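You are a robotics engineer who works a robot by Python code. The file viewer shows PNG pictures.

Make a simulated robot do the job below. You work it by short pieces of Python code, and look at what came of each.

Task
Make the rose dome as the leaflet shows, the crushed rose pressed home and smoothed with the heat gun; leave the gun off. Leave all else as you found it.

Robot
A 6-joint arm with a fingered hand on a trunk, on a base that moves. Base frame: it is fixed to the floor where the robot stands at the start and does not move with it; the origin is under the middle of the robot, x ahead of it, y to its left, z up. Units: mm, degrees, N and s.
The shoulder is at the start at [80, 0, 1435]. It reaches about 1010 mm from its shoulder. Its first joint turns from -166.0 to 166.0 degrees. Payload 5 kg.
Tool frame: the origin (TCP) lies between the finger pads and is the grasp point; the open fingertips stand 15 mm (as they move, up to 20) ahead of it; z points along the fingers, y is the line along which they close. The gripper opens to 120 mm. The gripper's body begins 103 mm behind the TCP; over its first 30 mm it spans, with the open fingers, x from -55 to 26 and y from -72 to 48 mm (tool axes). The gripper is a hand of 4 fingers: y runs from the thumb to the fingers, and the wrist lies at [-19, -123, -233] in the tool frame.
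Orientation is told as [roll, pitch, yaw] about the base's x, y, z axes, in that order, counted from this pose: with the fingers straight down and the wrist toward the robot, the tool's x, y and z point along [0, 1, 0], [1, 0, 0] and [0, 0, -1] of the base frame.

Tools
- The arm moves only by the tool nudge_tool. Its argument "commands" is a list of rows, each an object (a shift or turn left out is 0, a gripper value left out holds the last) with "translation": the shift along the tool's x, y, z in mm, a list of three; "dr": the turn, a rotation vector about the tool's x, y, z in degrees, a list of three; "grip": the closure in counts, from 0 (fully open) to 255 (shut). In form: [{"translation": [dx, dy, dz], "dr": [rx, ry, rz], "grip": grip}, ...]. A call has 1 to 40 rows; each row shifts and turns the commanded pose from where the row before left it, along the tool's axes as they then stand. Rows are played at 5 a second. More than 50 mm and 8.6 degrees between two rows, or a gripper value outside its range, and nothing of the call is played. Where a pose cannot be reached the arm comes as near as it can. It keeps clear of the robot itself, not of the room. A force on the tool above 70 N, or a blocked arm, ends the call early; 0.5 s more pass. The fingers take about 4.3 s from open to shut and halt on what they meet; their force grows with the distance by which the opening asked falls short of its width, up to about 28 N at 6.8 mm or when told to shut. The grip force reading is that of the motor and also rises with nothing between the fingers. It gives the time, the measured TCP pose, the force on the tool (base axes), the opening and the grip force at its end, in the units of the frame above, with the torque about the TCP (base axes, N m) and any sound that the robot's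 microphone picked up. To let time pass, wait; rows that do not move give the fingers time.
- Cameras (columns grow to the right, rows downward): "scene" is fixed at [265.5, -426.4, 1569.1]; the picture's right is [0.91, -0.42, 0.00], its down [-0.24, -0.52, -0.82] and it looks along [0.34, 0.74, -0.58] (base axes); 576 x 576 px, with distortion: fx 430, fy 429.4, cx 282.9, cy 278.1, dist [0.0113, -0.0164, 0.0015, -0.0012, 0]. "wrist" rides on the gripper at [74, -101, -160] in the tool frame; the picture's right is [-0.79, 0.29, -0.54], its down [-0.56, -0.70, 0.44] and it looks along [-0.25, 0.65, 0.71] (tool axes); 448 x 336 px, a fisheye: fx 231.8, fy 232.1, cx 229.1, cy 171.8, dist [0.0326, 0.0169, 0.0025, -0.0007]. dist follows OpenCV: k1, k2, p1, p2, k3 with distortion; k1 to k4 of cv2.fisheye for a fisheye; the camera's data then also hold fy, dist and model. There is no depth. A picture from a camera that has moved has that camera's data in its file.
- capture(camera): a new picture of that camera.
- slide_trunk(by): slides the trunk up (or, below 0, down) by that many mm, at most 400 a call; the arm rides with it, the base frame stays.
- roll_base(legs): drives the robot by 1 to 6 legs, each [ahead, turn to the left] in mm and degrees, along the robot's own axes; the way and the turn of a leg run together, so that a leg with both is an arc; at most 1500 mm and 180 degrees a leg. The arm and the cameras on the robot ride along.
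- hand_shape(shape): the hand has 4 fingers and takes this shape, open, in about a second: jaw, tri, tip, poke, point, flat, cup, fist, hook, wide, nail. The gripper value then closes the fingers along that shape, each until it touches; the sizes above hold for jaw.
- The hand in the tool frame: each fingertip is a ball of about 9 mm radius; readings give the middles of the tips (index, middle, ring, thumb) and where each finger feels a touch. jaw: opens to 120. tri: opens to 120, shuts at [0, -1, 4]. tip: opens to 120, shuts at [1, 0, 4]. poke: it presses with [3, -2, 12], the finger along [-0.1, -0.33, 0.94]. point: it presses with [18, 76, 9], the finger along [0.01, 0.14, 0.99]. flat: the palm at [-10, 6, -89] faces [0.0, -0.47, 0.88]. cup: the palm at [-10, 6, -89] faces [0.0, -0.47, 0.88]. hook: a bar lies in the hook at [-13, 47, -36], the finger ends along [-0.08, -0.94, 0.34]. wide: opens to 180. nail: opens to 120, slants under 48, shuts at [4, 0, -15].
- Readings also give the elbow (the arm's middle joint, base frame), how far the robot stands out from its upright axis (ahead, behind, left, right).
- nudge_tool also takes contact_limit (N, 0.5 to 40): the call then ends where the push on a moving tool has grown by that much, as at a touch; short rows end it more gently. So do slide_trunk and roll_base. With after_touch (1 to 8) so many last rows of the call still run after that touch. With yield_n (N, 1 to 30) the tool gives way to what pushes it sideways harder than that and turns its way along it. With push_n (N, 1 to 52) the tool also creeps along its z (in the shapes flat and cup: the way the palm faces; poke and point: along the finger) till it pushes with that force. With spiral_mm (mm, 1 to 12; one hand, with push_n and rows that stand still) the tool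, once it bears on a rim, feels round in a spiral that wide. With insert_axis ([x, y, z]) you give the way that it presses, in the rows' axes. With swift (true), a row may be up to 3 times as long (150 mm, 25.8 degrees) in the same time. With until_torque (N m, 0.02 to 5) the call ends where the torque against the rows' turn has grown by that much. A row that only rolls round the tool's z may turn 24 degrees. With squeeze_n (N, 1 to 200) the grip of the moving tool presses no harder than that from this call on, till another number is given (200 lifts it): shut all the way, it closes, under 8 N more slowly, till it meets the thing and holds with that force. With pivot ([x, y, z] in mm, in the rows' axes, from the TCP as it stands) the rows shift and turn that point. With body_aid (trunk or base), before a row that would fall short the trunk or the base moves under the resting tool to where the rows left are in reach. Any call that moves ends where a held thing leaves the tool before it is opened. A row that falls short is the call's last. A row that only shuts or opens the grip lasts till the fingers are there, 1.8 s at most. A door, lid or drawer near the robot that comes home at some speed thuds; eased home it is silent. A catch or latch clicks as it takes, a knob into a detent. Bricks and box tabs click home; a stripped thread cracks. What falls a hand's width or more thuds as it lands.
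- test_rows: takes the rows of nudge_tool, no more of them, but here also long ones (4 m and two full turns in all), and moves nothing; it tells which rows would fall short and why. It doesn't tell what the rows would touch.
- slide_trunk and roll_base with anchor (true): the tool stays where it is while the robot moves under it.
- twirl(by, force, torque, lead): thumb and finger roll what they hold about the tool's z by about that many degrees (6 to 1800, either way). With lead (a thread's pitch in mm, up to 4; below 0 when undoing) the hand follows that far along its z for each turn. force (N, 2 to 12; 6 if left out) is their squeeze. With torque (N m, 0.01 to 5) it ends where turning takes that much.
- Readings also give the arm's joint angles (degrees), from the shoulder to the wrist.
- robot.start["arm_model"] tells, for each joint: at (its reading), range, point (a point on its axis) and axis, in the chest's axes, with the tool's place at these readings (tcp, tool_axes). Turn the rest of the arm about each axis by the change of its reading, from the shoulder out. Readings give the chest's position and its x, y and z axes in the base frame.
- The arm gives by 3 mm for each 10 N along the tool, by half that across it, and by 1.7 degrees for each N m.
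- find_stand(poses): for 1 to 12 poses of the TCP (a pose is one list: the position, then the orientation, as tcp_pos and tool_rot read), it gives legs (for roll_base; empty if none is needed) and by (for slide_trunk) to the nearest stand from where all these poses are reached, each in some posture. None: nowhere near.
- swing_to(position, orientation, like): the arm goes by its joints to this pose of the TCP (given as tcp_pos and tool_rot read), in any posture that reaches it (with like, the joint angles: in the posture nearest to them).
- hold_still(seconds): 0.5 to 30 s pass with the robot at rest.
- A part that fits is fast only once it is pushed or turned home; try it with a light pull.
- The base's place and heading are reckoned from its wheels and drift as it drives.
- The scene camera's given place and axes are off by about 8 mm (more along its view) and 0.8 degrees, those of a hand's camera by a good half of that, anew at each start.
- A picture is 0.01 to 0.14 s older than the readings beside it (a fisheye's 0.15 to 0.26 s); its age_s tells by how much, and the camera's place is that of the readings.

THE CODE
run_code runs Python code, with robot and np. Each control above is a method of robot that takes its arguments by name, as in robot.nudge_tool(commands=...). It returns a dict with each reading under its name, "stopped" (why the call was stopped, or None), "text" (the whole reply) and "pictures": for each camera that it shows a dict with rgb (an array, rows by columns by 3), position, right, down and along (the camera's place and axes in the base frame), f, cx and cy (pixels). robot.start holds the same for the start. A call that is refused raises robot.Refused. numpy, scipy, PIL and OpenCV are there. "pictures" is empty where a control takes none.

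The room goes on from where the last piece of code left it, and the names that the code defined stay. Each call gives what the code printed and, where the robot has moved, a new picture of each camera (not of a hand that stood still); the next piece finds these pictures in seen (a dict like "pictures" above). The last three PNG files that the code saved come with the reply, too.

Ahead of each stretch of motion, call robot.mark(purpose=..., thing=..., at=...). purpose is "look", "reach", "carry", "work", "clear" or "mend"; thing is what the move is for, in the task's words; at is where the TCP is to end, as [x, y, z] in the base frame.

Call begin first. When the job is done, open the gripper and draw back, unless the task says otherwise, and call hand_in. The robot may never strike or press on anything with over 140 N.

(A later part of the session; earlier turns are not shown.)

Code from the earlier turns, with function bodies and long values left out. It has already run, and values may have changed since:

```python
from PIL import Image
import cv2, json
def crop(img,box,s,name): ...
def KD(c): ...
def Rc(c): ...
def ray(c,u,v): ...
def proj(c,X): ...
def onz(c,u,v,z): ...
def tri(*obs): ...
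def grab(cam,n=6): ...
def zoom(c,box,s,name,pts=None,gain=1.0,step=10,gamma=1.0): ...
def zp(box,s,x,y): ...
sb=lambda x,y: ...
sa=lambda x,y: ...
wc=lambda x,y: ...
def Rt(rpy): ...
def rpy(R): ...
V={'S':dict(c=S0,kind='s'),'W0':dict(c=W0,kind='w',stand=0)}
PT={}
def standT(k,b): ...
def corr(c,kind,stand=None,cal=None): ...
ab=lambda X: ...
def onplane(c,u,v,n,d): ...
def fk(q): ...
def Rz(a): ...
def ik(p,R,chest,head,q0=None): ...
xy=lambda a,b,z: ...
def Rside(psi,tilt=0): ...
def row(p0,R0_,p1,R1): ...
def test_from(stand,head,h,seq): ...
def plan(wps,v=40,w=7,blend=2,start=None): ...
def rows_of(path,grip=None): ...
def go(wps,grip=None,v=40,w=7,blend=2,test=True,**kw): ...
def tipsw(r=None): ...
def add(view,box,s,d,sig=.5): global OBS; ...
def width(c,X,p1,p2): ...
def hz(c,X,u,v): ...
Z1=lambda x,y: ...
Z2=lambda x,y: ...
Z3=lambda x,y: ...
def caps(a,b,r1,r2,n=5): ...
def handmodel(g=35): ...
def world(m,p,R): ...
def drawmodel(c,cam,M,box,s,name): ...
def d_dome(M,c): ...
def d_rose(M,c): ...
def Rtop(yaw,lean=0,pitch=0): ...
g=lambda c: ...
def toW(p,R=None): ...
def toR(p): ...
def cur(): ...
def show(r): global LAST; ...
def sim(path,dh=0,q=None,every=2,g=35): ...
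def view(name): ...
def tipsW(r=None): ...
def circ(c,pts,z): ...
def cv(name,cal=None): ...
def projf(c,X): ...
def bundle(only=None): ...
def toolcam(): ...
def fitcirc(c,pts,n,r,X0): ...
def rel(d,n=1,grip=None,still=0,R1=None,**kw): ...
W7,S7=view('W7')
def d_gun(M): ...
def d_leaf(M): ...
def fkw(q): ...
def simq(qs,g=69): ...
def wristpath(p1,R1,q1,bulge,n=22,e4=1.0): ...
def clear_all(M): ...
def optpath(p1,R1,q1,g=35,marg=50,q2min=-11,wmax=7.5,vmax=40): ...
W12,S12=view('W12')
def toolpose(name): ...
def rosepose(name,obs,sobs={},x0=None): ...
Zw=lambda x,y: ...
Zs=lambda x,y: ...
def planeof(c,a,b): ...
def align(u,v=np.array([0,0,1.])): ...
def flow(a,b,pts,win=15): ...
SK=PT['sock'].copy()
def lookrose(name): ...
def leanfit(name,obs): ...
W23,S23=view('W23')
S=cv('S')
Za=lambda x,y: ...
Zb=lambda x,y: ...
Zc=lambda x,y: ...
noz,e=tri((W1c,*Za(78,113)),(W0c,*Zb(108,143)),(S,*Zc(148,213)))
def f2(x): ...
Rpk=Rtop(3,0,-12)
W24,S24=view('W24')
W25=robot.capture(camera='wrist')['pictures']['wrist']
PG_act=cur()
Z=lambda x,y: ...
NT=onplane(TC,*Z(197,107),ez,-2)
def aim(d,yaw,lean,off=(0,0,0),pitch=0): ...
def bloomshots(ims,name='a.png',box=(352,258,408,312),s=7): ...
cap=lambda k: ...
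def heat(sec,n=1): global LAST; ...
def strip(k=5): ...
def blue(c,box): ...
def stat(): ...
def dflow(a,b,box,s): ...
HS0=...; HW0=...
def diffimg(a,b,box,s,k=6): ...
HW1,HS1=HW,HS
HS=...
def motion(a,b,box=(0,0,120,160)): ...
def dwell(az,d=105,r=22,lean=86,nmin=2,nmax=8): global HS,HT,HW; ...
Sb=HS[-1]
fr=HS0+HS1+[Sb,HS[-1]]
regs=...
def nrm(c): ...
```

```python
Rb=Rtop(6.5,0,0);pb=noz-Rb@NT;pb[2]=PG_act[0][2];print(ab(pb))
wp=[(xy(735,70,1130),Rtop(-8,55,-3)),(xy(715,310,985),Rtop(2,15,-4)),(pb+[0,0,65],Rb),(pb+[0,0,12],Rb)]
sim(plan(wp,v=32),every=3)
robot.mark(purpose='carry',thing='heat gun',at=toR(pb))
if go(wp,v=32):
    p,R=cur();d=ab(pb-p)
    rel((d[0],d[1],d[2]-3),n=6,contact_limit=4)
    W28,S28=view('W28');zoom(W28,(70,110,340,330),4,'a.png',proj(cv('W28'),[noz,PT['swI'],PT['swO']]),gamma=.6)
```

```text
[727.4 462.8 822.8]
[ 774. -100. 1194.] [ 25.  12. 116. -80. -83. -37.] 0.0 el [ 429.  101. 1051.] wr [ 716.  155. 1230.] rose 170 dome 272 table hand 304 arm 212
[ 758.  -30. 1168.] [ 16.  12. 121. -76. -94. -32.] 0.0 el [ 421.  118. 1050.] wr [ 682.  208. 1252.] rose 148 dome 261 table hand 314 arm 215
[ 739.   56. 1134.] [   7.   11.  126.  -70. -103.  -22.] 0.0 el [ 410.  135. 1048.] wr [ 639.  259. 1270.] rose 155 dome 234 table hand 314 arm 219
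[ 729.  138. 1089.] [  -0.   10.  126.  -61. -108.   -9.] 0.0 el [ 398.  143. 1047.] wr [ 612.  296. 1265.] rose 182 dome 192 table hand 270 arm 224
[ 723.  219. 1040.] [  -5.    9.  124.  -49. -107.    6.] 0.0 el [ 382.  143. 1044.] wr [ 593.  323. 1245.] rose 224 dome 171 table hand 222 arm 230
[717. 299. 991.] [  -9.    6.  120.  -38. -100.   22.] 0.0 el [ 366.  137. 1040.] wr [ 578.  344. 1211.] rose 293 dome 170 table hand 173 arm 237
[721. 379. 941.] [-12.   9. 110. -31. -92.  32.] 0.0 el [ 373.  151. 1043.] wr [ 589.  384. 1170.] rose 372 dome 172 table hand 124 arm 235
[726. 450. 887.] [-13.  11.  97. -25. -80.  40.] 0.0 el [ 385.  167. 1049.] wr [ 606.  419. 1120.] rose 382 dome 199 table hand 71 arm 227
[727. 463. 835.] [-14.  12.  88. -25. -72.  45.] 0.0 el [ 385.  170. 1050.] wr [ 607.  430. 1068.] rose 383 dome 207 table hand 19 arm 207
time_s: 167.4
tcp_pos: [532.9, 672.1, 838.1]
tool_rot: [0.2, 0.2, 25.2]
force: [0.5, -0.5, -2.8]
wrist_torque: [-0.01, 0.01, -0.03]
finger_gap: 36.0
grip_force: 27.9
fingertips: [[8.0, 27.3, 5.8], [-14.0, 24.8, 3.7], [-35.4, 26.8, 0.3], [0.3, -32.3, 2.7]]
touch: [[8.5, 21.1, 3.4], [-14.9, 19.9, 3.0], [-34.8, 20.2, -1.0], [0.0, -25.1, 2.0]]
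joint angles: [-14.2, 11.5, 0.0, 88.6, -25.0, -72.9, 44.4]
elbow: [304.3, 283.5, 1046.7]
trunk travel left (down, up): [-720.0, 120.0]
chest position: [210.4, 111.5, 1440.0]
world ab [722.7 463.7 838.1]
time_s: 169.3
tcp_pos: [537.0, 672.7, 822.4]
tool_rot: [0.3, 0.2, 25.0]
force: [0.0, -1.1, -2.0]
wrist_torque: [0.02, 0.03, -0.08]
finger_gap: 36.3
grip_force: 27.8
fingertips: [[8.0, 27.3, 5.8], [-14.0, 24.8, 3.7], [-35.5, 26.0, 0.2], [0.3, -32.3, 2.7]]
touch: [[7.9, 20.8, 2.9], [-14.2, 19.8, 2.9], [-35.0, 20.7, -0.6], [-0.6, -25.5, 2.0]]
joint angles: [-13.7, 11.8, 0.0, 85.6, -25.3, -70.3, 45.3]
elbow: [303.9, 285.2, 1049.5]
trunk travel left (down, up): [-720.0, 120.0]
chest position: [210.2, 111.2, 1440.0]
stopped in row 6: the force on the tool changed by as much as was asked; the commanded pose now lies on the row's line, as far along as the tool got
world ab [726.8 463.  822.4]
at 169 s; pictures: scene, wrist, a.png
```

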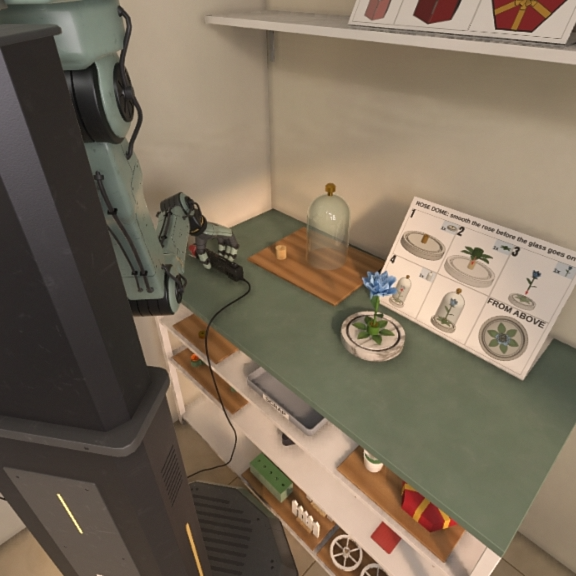

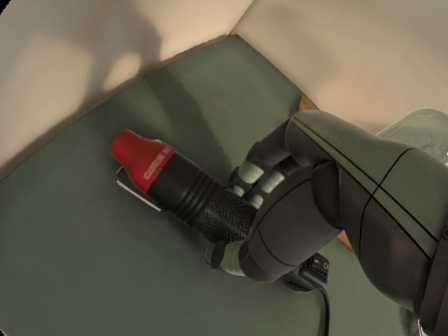

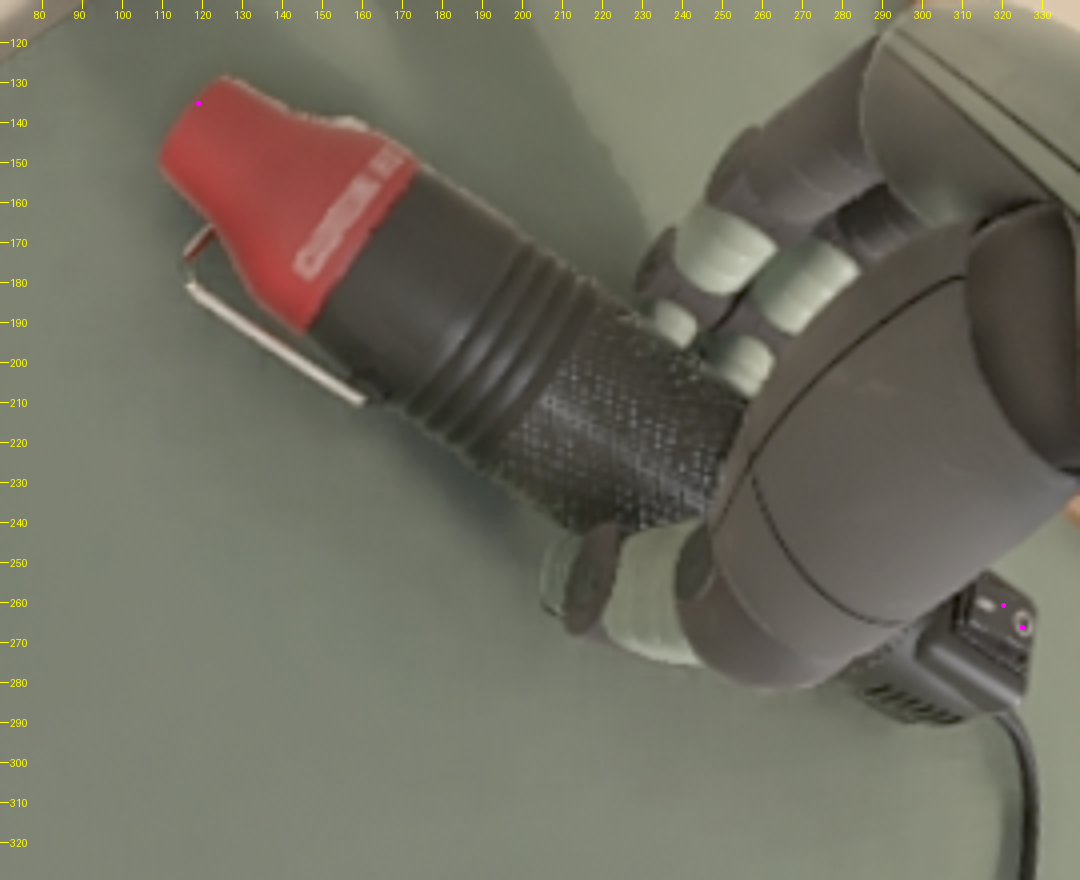

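```python
p,R=cur();BALL=np.array([3.9,.6,4.4])
pre=xy(733,366,852.5+42)-Rpk@BALL
robot.mark(purpose='reach',thing='heat gun switch',at=toR(pre-[0,0,35]))
pa=plan([(p+xy(0,-10,52),R),(pre,Rpk)],v=25,blend=1)
show(robot.nudge_tool(commands=[dict(grip=120)]+rows_of(pa)))
show(robot.hand_shape(shape='poke'))
W29,S29=view('W29');zoom(W29,(160,190,260,290),10,'a.png',proj(cv('W29'),[PT['swI'],PT['swO'],tipsW()[0]]),gamma=.6)
```

```text
time_s: 172.8
tcp_pos: [573.5, 578.5, 898.1]
tool_rot: [-0.2, -12.4, 21.6]
force: [-0.3, 0.6, -0.1]
wrist_torque: [0.03, 0.03, 0.0]
finger_gap: 61.6
grip_force: 0.0
fingertips: [[8.1, 40.3, 5.1], [-13.6, 39.4, 5.2], [-35.7, 41.3, -0.1], [-0.4, -42.2, 3.6]]
joint angles: [-9.2, -1.4, 0.0, 109.2, -32.3, -70.1, 41.9]
elbow: [266.6, 203.2, 1032.7]
trunk travel left (down, up): [-720.0, 120.0]
chest position: [210.4, 111.0, 1440.0]
world ab [731.9 362.1 898.1]
time_s: 174.4
tcp_pos: [573.4, 578.6, 897.9]
tool_rot: [-0.2, -12.4, 21.6]
force: [0.7, -0.3, 0.0]
wrist_torque: [0.0, -0.03, 0.01]
finger_gap: 0.0
grip_force: 0.1
fingertips: [[2.5, 8.4, 6.1], [-11.7, -3.3, -48.8], [-32.6, -8.8, -61.7], [12.2, 0.3, -45.0]]
joint angles: [-9.2, -1.3, 0.0, 109.2, -32.3, -70.1, 41.9]
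elbow: [272.6, 201.4, 1034.3]
trunk travel left (down, up): [-720.0, 120.0]
chest position: [210.2, 111.2, 1440.0]
world ab [731.9 362.2 897.9]
at 174 s; pictures: scene, wrist, a.png
```

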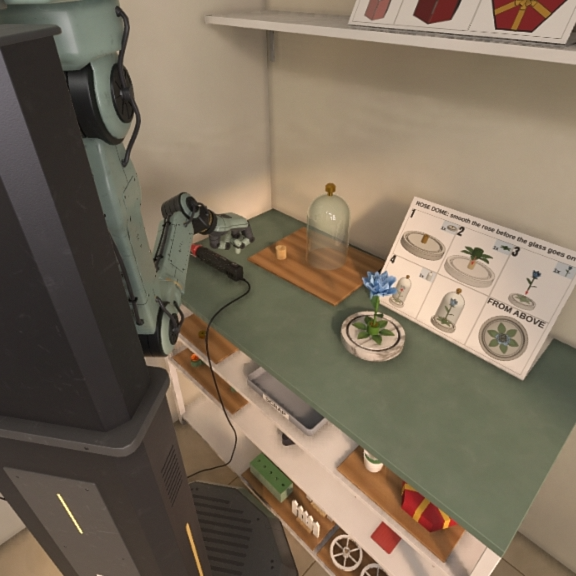

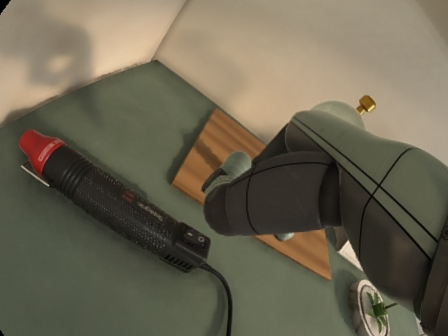

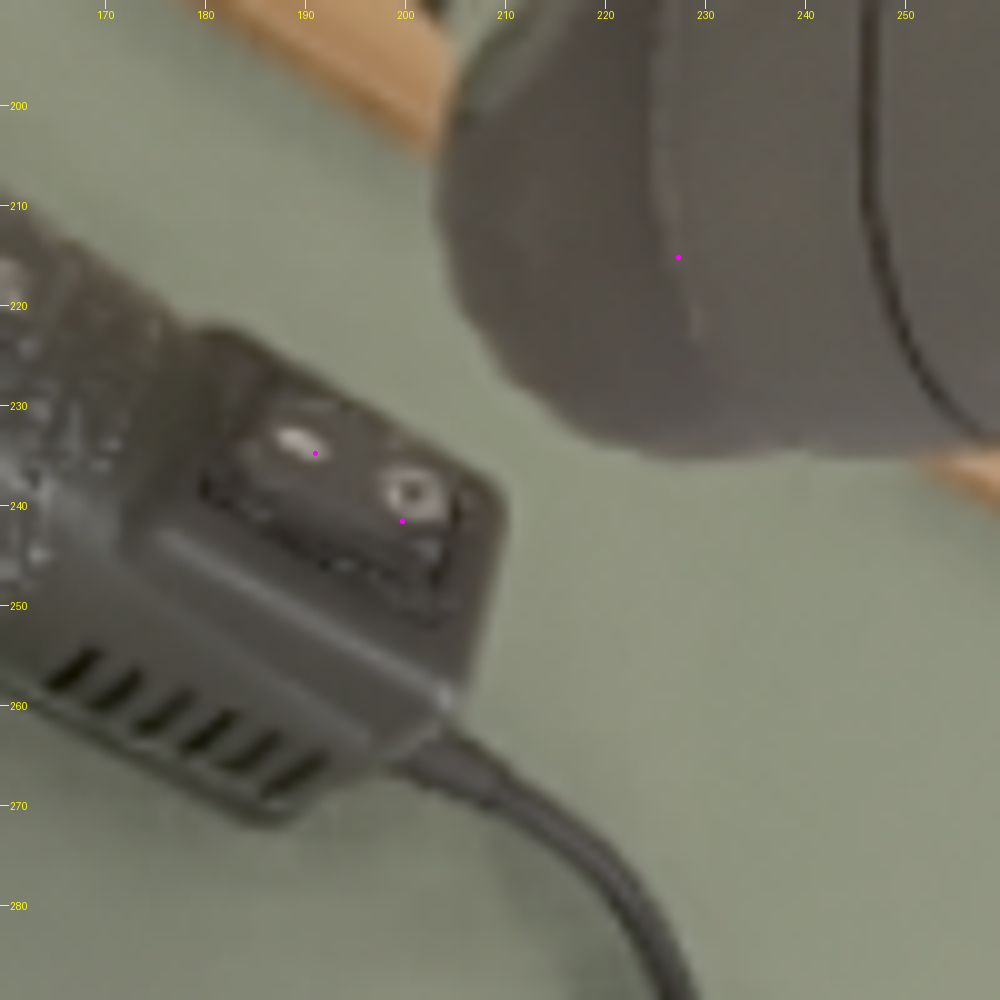

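```python
sO=onz(cv('W29'),*zp((160,190),10,413,493),852.5);print(ab(sO))
p,R=cur();d=ab(sO+xy(0,-.5,0)-(p+R@BALL));print(d)
robot.mark(purpose='work',thing='heat gun switch',at=toR(p+xy(d[0],d[1],-37)))
rs=rows_of([(p+xy(*k),R) for k in [(0,0,0),(d[0]/2,d[1]/2,-13),(d[0],d[1],-27)]+[(d[0],d[1],-27-2*i) for i in range(1,9)]])
up=(R.T@[0,0,1.]);rs+=[dict(translation=(up*k).tolist()) for k in (10,18,12)]
show(robot.nudge_tool(commands=rs,contact_limit=9,after_touch=3))
W30,S30=view('W30')
zoom(W30,(15,110,260,290),4.5,'a.png',gamma=.6)
zoom(W30,(160,190,260,290),6,'b.png',gamma=.6);zoom(W24,(160,190,260,290),6,'c.png',gamma=.6)
```

```text
[733.9 366.1 852.5]
[  0.7  -0.6 -41.2]
time_s: 178.5
tcp_pos: [575.4, 578.9, 902.8]
tool_rot: [-0.2, -12.2, 21.6]
force: [-0.6, 0.6, -0.1]
wrist_torque: [-0.02, -0.02, -0.02]
finger_gap: 0.0
grip_force: 0.2
fingertips: [[3.8, -1.0, 3.4], [-12.4, -4.1, -55.3], [-32.7, -8.0, -65.1], [8.1, -3.9, -48.9]]
joint angles: [-9.0, -1.1, 0.0, 109.8, -32.0, -70.8, 41.2]
elbow: [272.7, 205.2, 1032.5]
a touch in row 10; it went on from row 11
trunk travel left (down, up): [-720.0, 120.0]
chest position: [210.4, 111.3, 1440.0]
heard: click
world ab [733.9 361.9 902.8]
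at 179 s; pictures: scene, wrist, a.png, b.png, c.png
```

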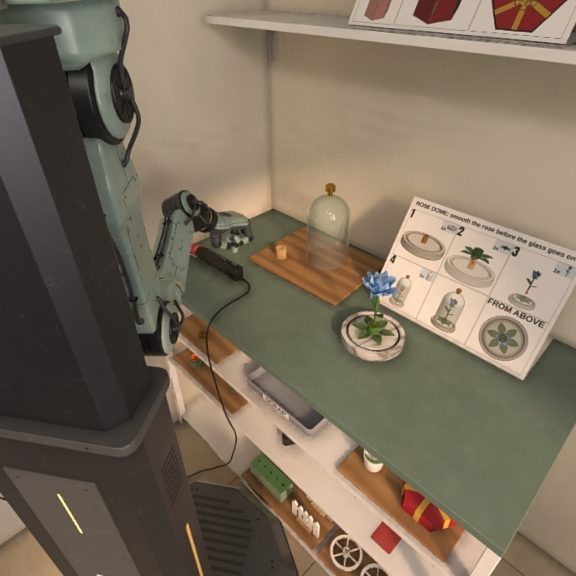

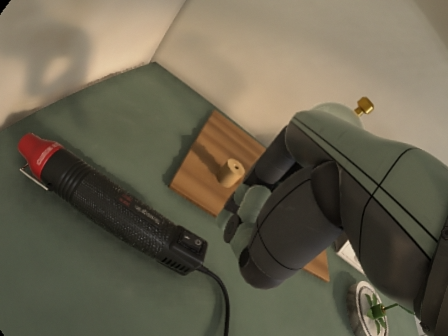

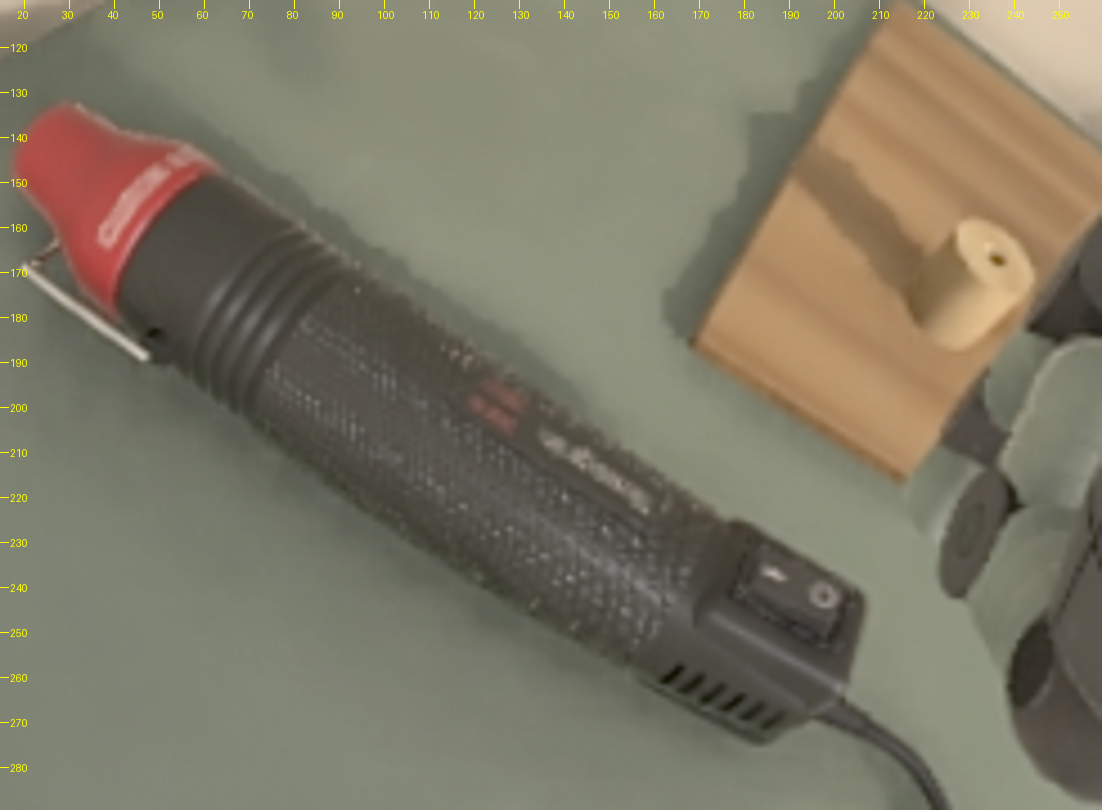

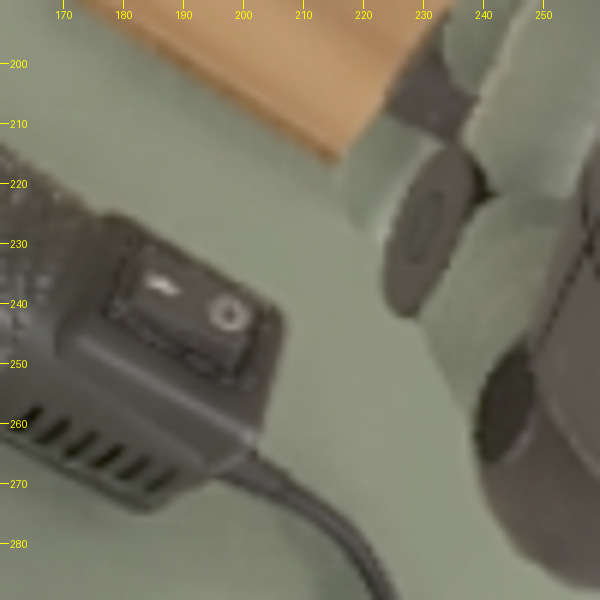

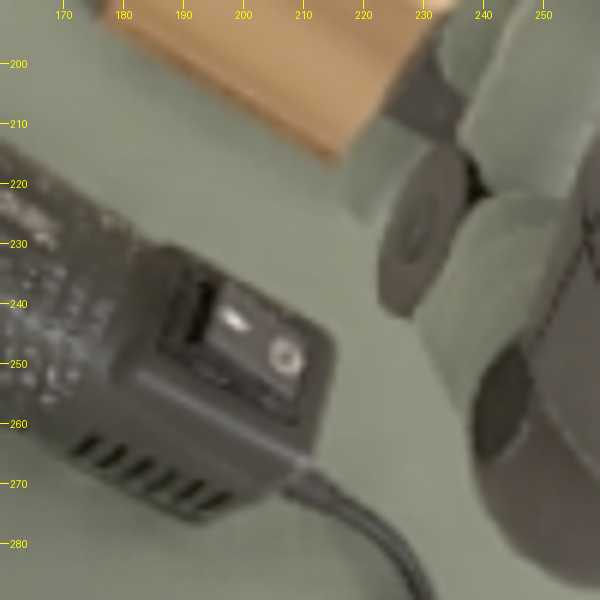

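```python
def patch(c,u,v,s=12,h=22):
    a=c['rgb'][v-h:v+h,u-h:u+h].astype(float);a=np.clip(a/np.percentile(a,90),0,1)**.7*255;return cv2.resize(a.astype(np.uint8),None,fx=s,fy=s,interpolation=cv2.INTER_CUBIC)
W30=grab('wrist',10)
Image.fromarray(np.vstack([np.hstack([patch(W24,201,248),patch(W25,201,241)]),np.hstack([patch(W29,194,238),patch(W30,191,241)])])).save('a.png')
```

```text
at 179 s; pictures: a.png
```

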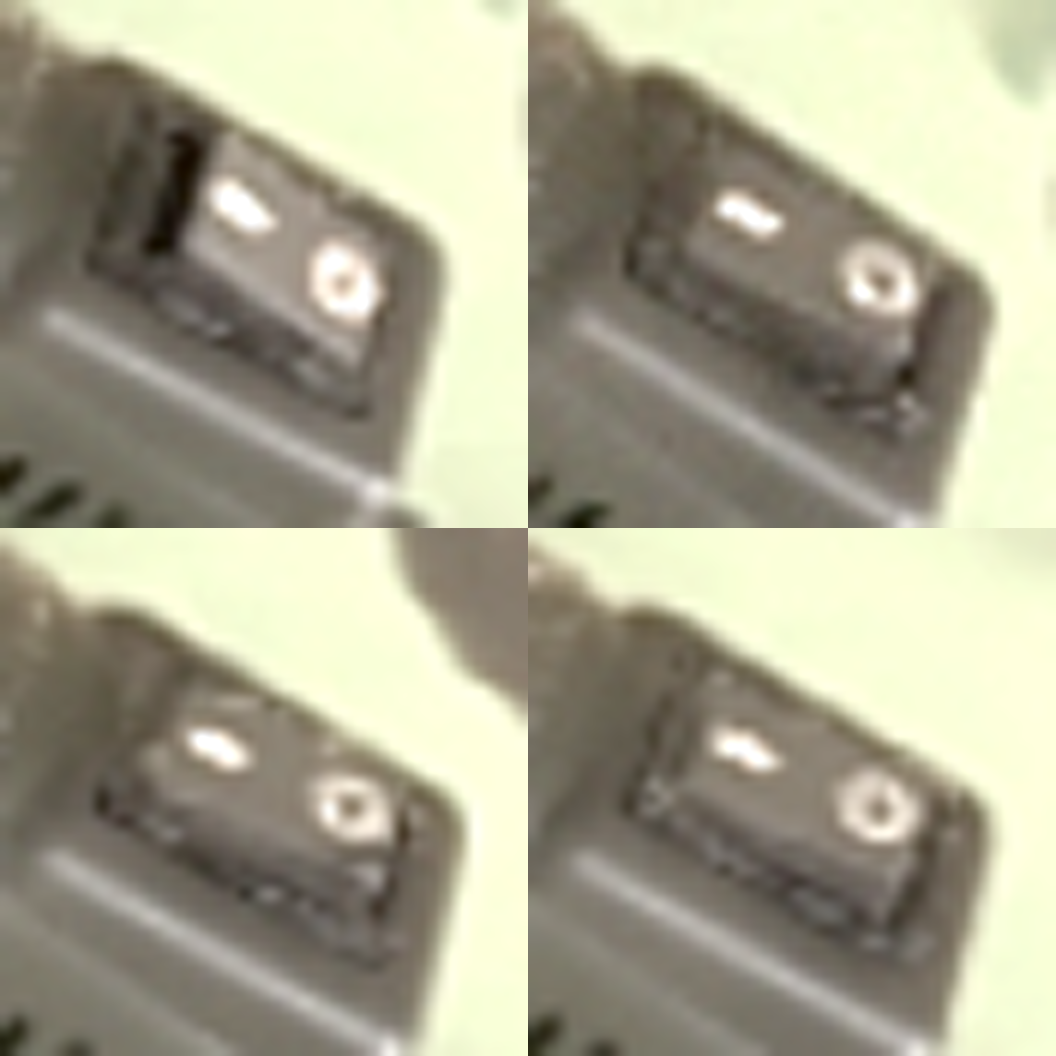

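```python
V['W30']['c']=W30
sO=onz(cv('W30'),*zp((160,190),6,229,314),852.5);print(ab(sO))
p,R=cur();d=ab(sO+xy(0,-2.5,0)-tipsW()[0]);print(d)
robot.mark(purpose='work',thing='heat gun switch',at=toR(p+xy(d[0],d[1],-45)))
rs=rows_of([(p+xy(*k),R) for k in [(0,0,0),(d[0]/2,d[1]/2,-16),(d[0],d[1],-32)]+[(d[0],d[1],-32-2.5*i) for i in range(1,10)]])
up=(R.T@[0,0,1.]);rs+=[dict(translation=(up*k).tolist()) for k in (10,18,12)]
show(robot.nudge_tool(commands=rs,contact_limit=15,after_touch=3))
W31,S31=view('W31')
Image.fromarray(np.hstack([patch(W24,201,248),patch(W31,191,239)])).save('a.png')
```

```text
[732.4 364.2 852.5]
[ -1.   -3.9 -46.8]
time_s: 183.1
tcp_pos: [576.1, 572.5, 900.8]
tool_rot: [-0.3, -12.4, 21.5]
force: [0.2, -0.1, -1.3]
wrist_torque: [0.01, 0.01, 0.02]
finger_gap: 0.0
grip_force: 0.2
fingertips: [[4.4, 0.8, 3.6], [-12.4, -4.1, -55.3], [-32.7, -8.0, -65.1], [8.1, -3.9, -48.9]]
joint angles: [-8.8, -1.8, 0.0, 110.1, -32.1, -70.1, 41.4]
elbow: [268.3, 197.2, 1032.7]
a touch in row 11; it went on from row 12
trunk travel left (down, up): [-720.0, 120.0]
chest position: [210.3, 111.2, 1440.0]
heard: click
world ab [732.5 355.6 900.8]
at 183 s; pictures: scene, wrist, a.png
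```

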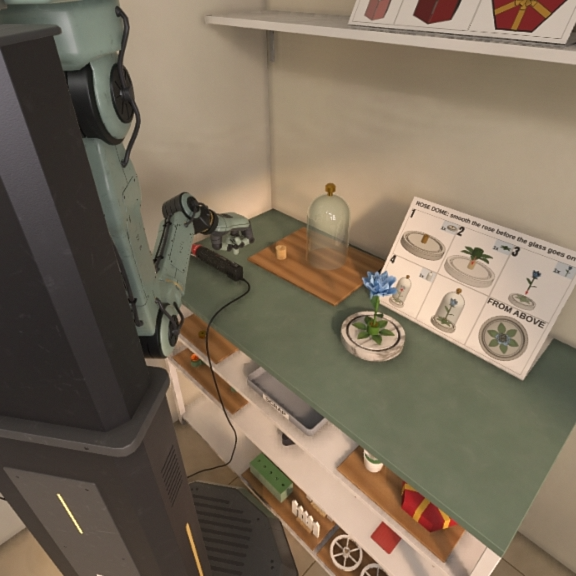

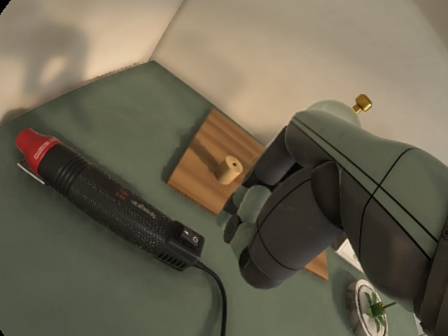

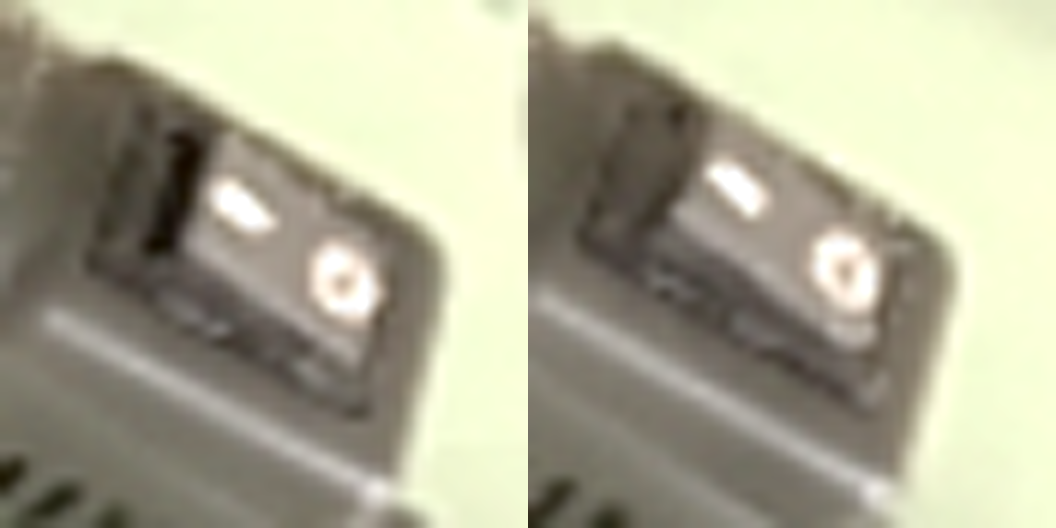

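```python
n,d=planeof(S,(207,23.5),(575,64))
print('shelf corner',[ab(onplane(cv(k),*p_,n,d)) for k,p_ in(('W17',(101,34)),('W16',(68,29)),('W23',(75,52)))])
zoom(W7,(225,275,290,325),12,'a.png',proj(cv('W7'),[PT['knob']+[0,0,z] for z in(-20,-10,0,10)]),gamma=.8)
zoom(W12,(120,75,185,125),12,'b.png',proj(cv('W12'),[PT['knob']+[0,0,z] for z in(-20,-10,0,10)]),gamma=.8)
KN=PT['knob'].copy();Rk=Rtop(8,0,-3);Rk2=Rtop(-10,0,-3)
p,R=cur();pk=KN-Rk@[0,-.5,4.3]
wp=[(xy(850,310,1085),Rtop(6,0,-6)),(pk+[0,0,42],Rk),(pk,Rk),(pk+[0,0,30],Rk),(xy(880,160,1120),Rtop(3,0,-3)),(xy(820,85,1270),Rtop(-3,0,-3)),(np.r_[SK[:2],1282],Rk2),(np.r_[SK[:2],1068],Rk2)]
sim(plan(wp,start=(p+[0,0,118],R)),dh=118,every=2);
```

```text
shelf corner [array([ 917.6, -521.8, 1442. ]), array([ 887. , -504.7, 1446.5]), array([ 783. , -651.8, 1462.8])]
[ 733.  356. 1019.] [ -9.  -2. 110. -32. -70.  41.] 0.0 el [ 323.   95. 1150.] wr [ 564.  328. 1220.] rose 349 dome 177 table hand 195 arm 341
[ 779.  337. 1045.] [ -1.   3. 110. -24. -73.  30.] 0.0 el [ 355.  114. 1154.] wr [ 620.  307. 1254.] rose 333 dome 137 table hand 223 arm 336
[ 842.  312. 1076.] [  8.  12. 106. -15. -77.  19.] 0.0 el [ 413.  133. 1167.] wr [ 696.  278. 1293.] rose 322 dome 96 table hand 256 arm 325
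[ 909.  282. 1088.] [ 16.  20.  98.  -9. -77.  12.] 0.0 el [ 470.  137. 1188.] wr [ 771.  246. 1310.] rose 318 dome 37 table hand 270 arm 329
[ 972.  252. 1087.] [ 21.  27.  86.  -4. -73.   6.] 0.0 el [ 521.  133. 1215.] wr [ 839.  214. 1312.] rose 304 dome 11 table hand 269 arm 348
[ 990.  235. 1078.] [ 23.  29.  81.  -3. -70.   4.] 0.0 el [ 534.  127. 1223.] wr [ 859.  197. 1304.] rose 294 dome 11 table hand 260 arm 355
[ 951.  207. 1096.] [ 25.  24.  93.  -3. -77.   4.] 0.0 el [ 504.  115. 1202.] wr [ 819.  174. 1323.] rose 267 dome 25 table hand 279 arm 337
[ 895.  168. 1123.] [ 28.  18. 108.  -3. -86.   4.] 0.0 el [ 466.  100. 1182.] wr [ 762.  141. 1349.] rose 231 dome 90 table hand 305 arm 324
[ 859.  133. 1174.] [ 31.  17. 119.  -2. -97.   3.] 0.0 el [ 463.   91. 1181.] wr [ 724.  112. 1400.] rose 228 dome 162 table hand 356 arm 323
[ 833.  100. 1236.] [  35.   21.  128.   -2. -109.    1.] 0.0 el [ 488.   81. 1192.] wr [ 698.   84. 1462.] rose 254 dome 235 table hand 418 arm 329
[ 818.   45. 1271.] [  42.   24.  132.    1. -115.   -1.] 2.2 el [ 505.   56. 1202.] wr [ 680.   37. 1495.] rose 266 dome 297 table hand 453 arm 337
[ 812.  -27. 1277.] [  52.   25.  131.    6. -115.   -4.] 3.4 el [ 505.   21. 1205.] wr [ 674.  -28. 1499.] rose 262 dome 351 table hand 459 arm 340
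[ 809.  -71. 1248.] [  57.   23.  128.    8. -111.   -6.] 0.0 el [ 485.    7. 1197.] wr [ 673.  -67. 1474.] rose 230 dome 370 table hand 430 arm 335
[ 809.  -77. 1177.] [ 58.  15. 124.   8. -99.  -8.] 0.0 el [ 437.   25. 1174.] wr [ 672.  -72. 1403.] rose 160 dome 336 table hand 359 arm 324
[ 809.  -77. 1107.] [ 58.   9. 118.   8. -87. -10.] 0.0 el [ 399.   40. 1162.] wr [ 672.  -72. 1333.] rose 90 dome 304 table hand 289 arm 325
[ 809.  -77. 1068.] [ 58.   6. 114.   8. -81. -11.] 0.0 el [ 382.   47. 1158.] wr [ 672.  -72. 1294.] rose 51 dome 291 table hand 250 arm 328
at 183 s; pictures: a.png, b.png
```

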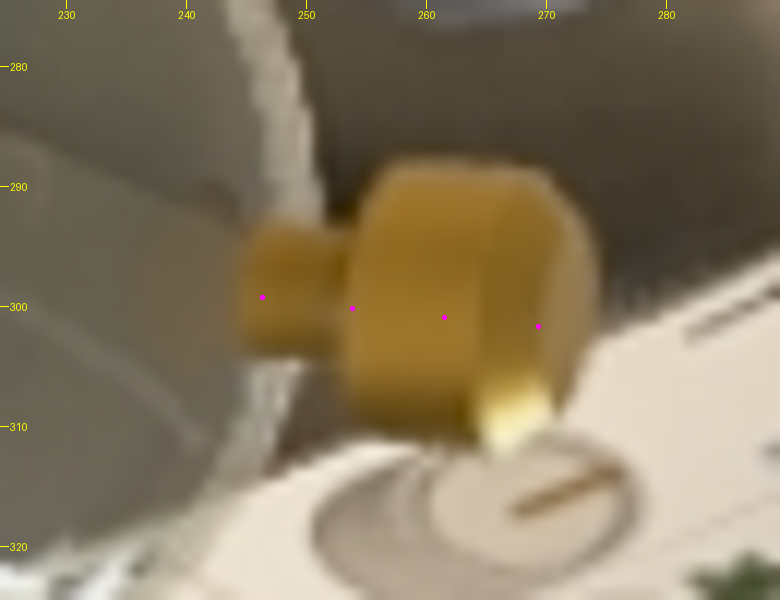

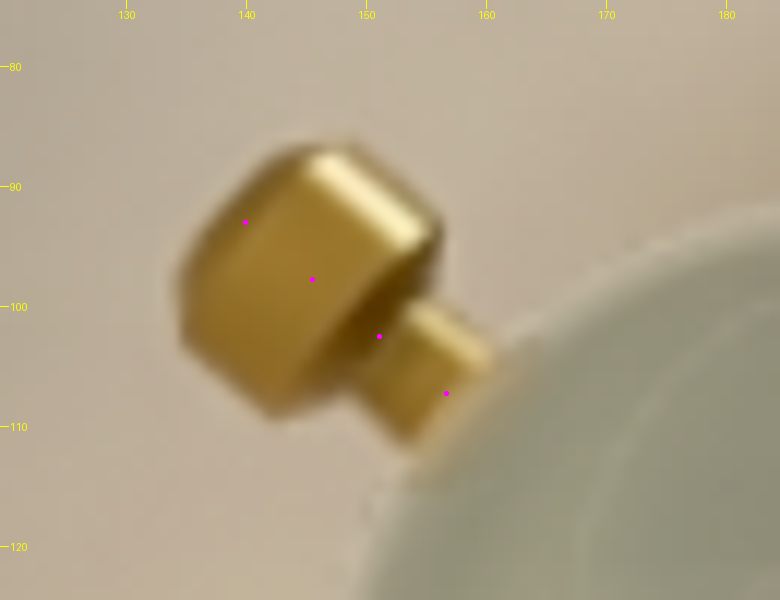

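```python
Rk=Rtop(8,0,-6);Rk2=Rtop(-10,0,-6);pk=KN-[0,0,.5]-Rk@[0,-1.5,4.2]
robot.mark(purpose='reach',thing='glass dome',at=toR(pk))
show(robot.slide_trunk(by=117))
show(robot.hand_shape(shape='tri'))
go([(xy(850,310,1092),Rtop(6,0,-7)),(pk+[0,0,38],Rk)],grip=140)
W32,S32=view('W32')
zoom(W32,(150,170,280,300),8,'a.png',proj(cv('W32'),[KN,KN+[0,0,11]]),gamma=.8)
zoom(S32,(280,100,380,220),8,'b.png',proj(cv('S'),tipsW()),gamma=.8)
```

```text
time_s: 185.0
tcp_pos: [574.9, 573.0, 1016.7]
tool_rot: [-0.4, -12.3, 21.5]
force: [-0.7, 0.5, 0.2]
wrist_torque: [-0.04, 0.01, 0.04]
finger_gap: 0.0
grip_force: 0.0
fingertips: [[4.4, 0.8, 3.6], [-12.4, -4.1, -55.3], [-32.7, -8.0, -65.1], [8.1, -3.9, -48.9]]
joint angles: [-8.7, -1.9, 0.0, 110.1, -32.1, -70.0, 41.4]
elbow: [269.3, 197.4, 1150.1]
trunk travel left (down, up): [-837.0, 3.0]
chest position: [210.2, 109.6, 1556.7]
world ab [ 731.6  356.4 1016.7]
time_s: 185.9
tcp_pos: [575.9, 574.7, 1017.9]
tool_rot: [-0.3, -12.4, 21.5]
force: [0.3, 0.7, -0.3]
wrist_torque: [-0.02, 0.03, -0.01]
finger_gap: 111.3
grip_force: 0.1
fingertips: [[9.5, 62.8, 6.0], [-10.8, 60.0, 5.7], [-32.7, -8.0, -65.1], [0.2, -66.7, 3.0]]
joint angles: [-8.7, -1.9, 0.0, 110.1, -32.1, -70.1, 41.3]
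elbow: [269.3, 197.4, 1150.1]
trunk travel left (down, up): [-837.0, 3.0]
chest position: [210.2, 109.6, 1556.6]
world ab [ 733.   357.7 1017.9]
time_s: 188.7
tcp_pos: [864.4, 542.9, 1089.2]
tool_rot: [0.4, -5.8, 26.1]
force: [0.0, -0.5, 0.8]
wrist_torque: [-0.02, 0.0, -0.03]
finger_gap: 54.1
grip_force: 0.0
fingertips: [[10.1, 36.3, 5.9], [-11.1, 35.3, 4.8], [-32.7, -8.0, -65.1], [0.8, -36.9, 3.6]]
joint angles: [23.2, 29.1, 0.0, 82.1, -2.9, -68.4, 4.5]
elbow: [455.3, 293.8, 1218.5]
trunk travel left (down, up): [-837.0, 3.0]
chest position: [210.1, 109.6, 1556.6]
world ab [ 997.   237.1 1089.2]
at 189 s; pictures: scene, wrist, a.png, b.png
```

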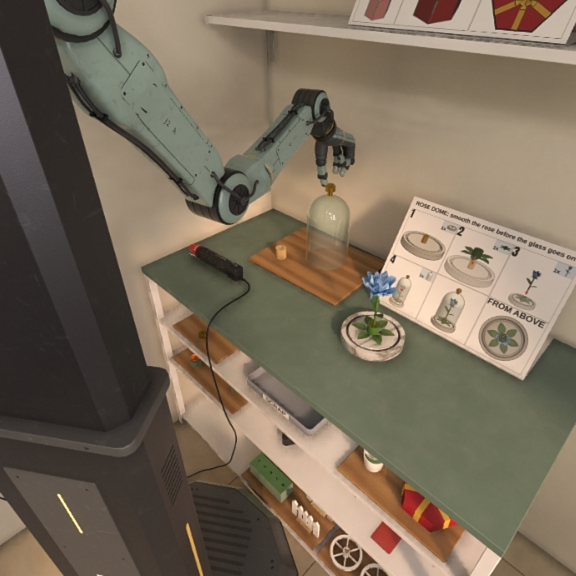

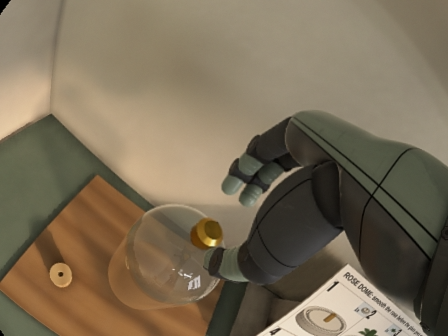

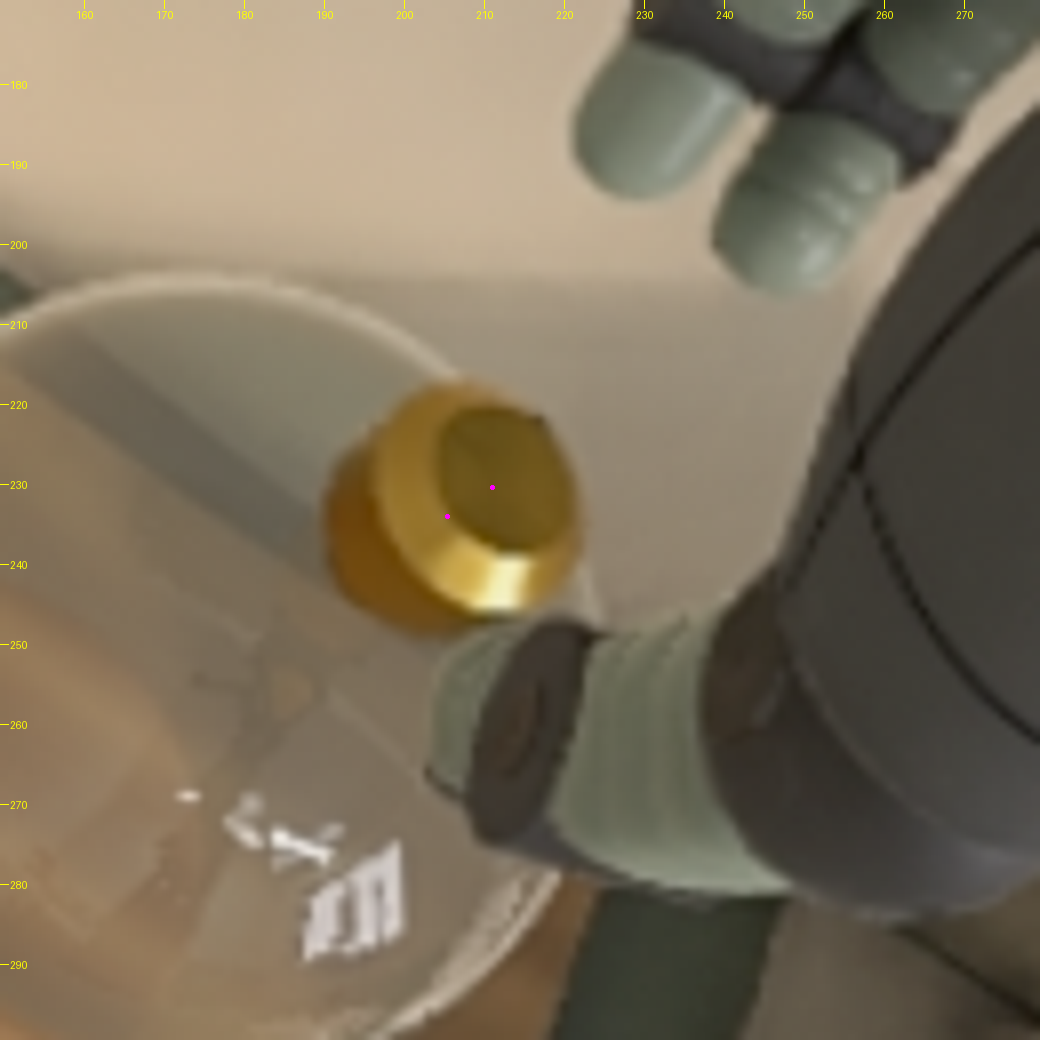

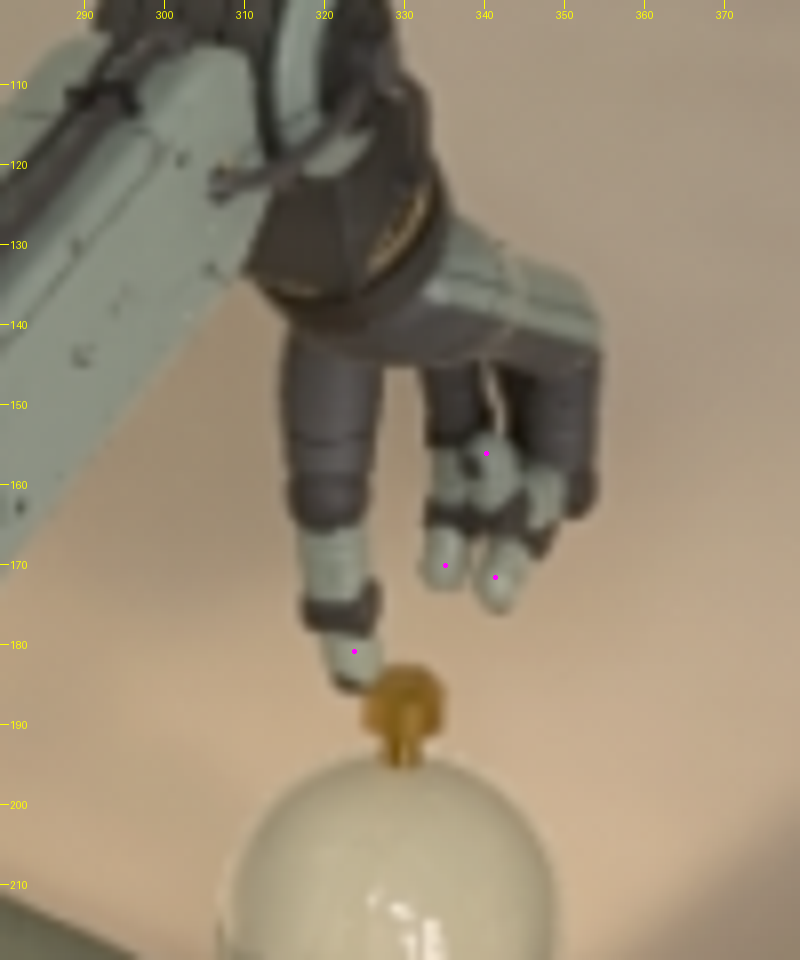

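```python
p,R=toolpose('W32');kc=onz(cv('W32'),*zp((150,170),8,453,511),KN[2]);print(ab(kc),ab(p))
pk=(kc+KN)/2-[0,0,.5]-Rk@[0,.5,4.2]
show(robot.nudge_tool(commands=rows_of(plan([(pk,Rk)],v=14,start=(p,R)),155)+[dict(grip=255),dict(translation=[0,0,0])]))
W33,S33=view('W33')
zoom(W33,(90,160,280,336),6,'a.png',proj(cv('W33'),[KN,KN+[0,0,12]]),gamma=.8)
zoom(S33,(280,140,380,280),7,'b.png',proj(cv('S'),tipsW()),gamma=.8)
```

```text
[ 999.4  238.9 1048.1] [ 998.4  236.6 1088.1]
time_s: 192.2
tcp_pos: [864.5, 545.4, 1051.4]
tool_rot: [-0.1, -5.8, 26.3]
force: [-0.8, -0.5, -0.1]
mean force: [-0.76, 0.2, -0.24]
wrist_torque: [-0.01, 0.05, 0.05]
finger_gap: 20.8
grip_force: 20.9
fingertips: [[11.9, 17.2, 4.4], [-11.8, 17.9, 3.6], [-32.5, -6.6, -74.1], [0.2, -21.9, 2.8]]
touch: [[8.3, 11.5, 3.7], [-9.4, 11.5, 3.2], -, [0.7, -15.3, 3.5]]
joint angles: [22.8, 28.0, 0.0, 77.6, -3.6, -62.9, 5.0]
elbow: [450.0, 288.4, 1216.1]
trunk travel left (down, up): [-837.0, 3.0]
chest position: [210.4, 109.6, 1556.6]
world ab [ 997.9  239.5 1051.4]
at 192 s; pictures: scene, wrist, a.png, b.png
```

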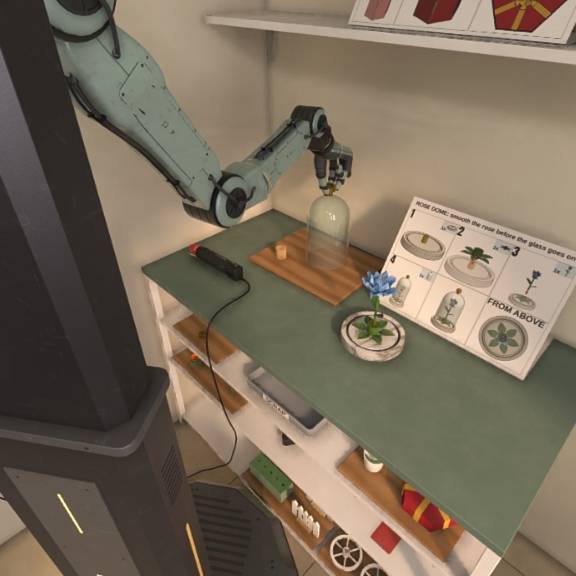

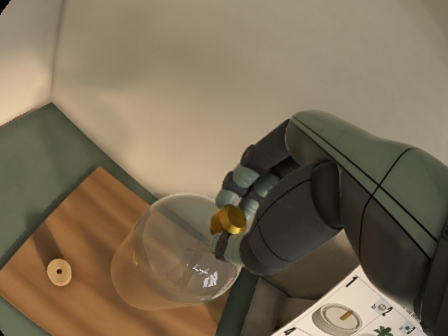

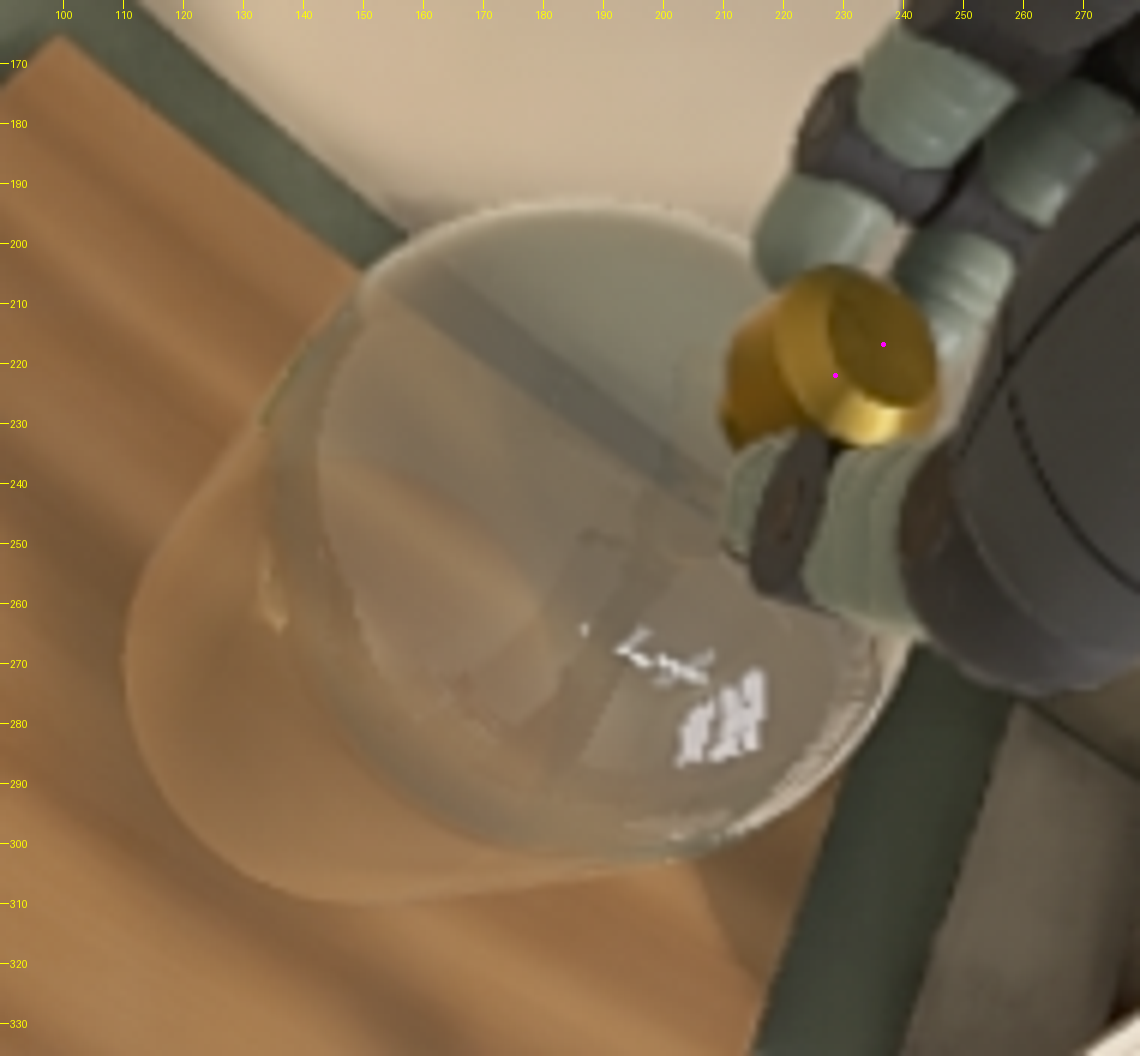

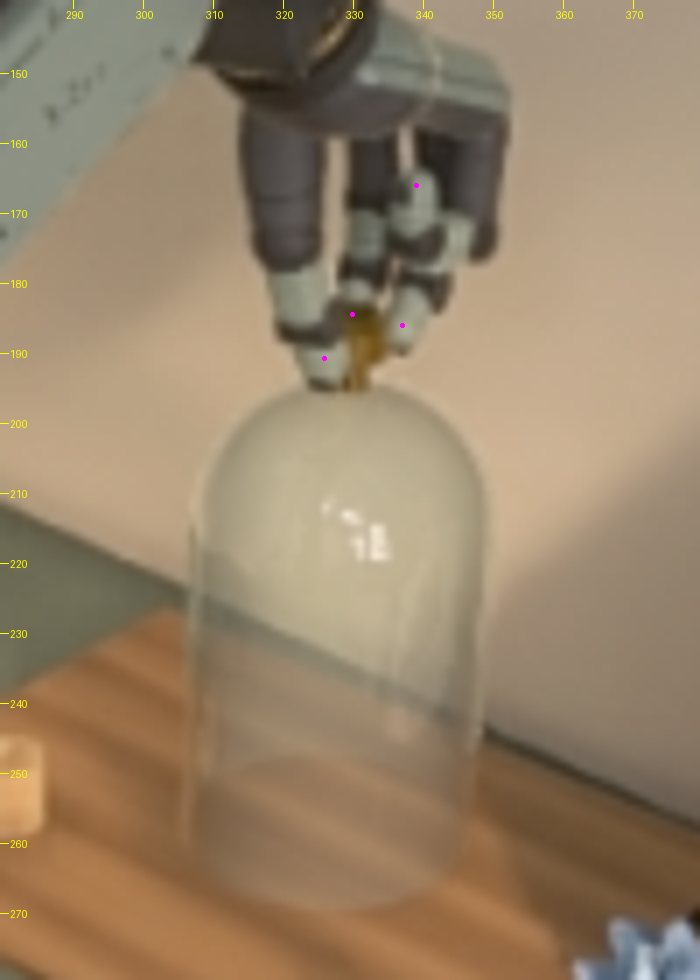

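```python
p,R=cur();PK0=(p,R)
robot.mark(purpose='carry',thing='glass dome',at=toR(np.r_[SK[:2],1067]))
show(robot.nudge_tool(commands=rows_of([(p+xy(*d),R) for d in [(0,0,0),(0,0,3),(0,0,9),(-1,0,18),(-3,-1,27),(-6,-3,33)]])))
W34,S34=view('W34')
zoom(W34,(90,160,280,336),6,'a.png',gamma=.8)
zoom(S34,(280,140,380,280),7,'b.png',gamma=.8)
```

```text
time_s: 193.6
tcp_pos: [857.4, 539.8, 1085.8]
tool_rot: [-0.1, -5.9, 26.2]
force: [0.0, -0.2, -6.1]
wrist_torque: [-0.03, 0.03, 0.0]
finger_gap: 18.8
grip_force: 27.4
fingertips: [[11.0, 17.4, 4.6], [-12.3, 17.5, 4.0], [-32.9, -4.9, -78.3], [0.2, -21.9, 2.8]]
touch: [[7.2, 13.2, 4.4], [-9.2, 12.4, 5.0], -, [1.1, -15.3, 4.0]]
joint angles: [22.9, 27.9, 0.0, 83.5, -3.5, -68.5, 4.6]
elbow: [451.1, 288.2, 1214.9]
trunk travel left (down, up): [-837.0, 3.0]
chest position: [210.3, 110.7, 1557.4]
world ab [ 989.4  236.4 1085.8]
at 194 s; pictures: scene, wrist, a.png, b.png
```

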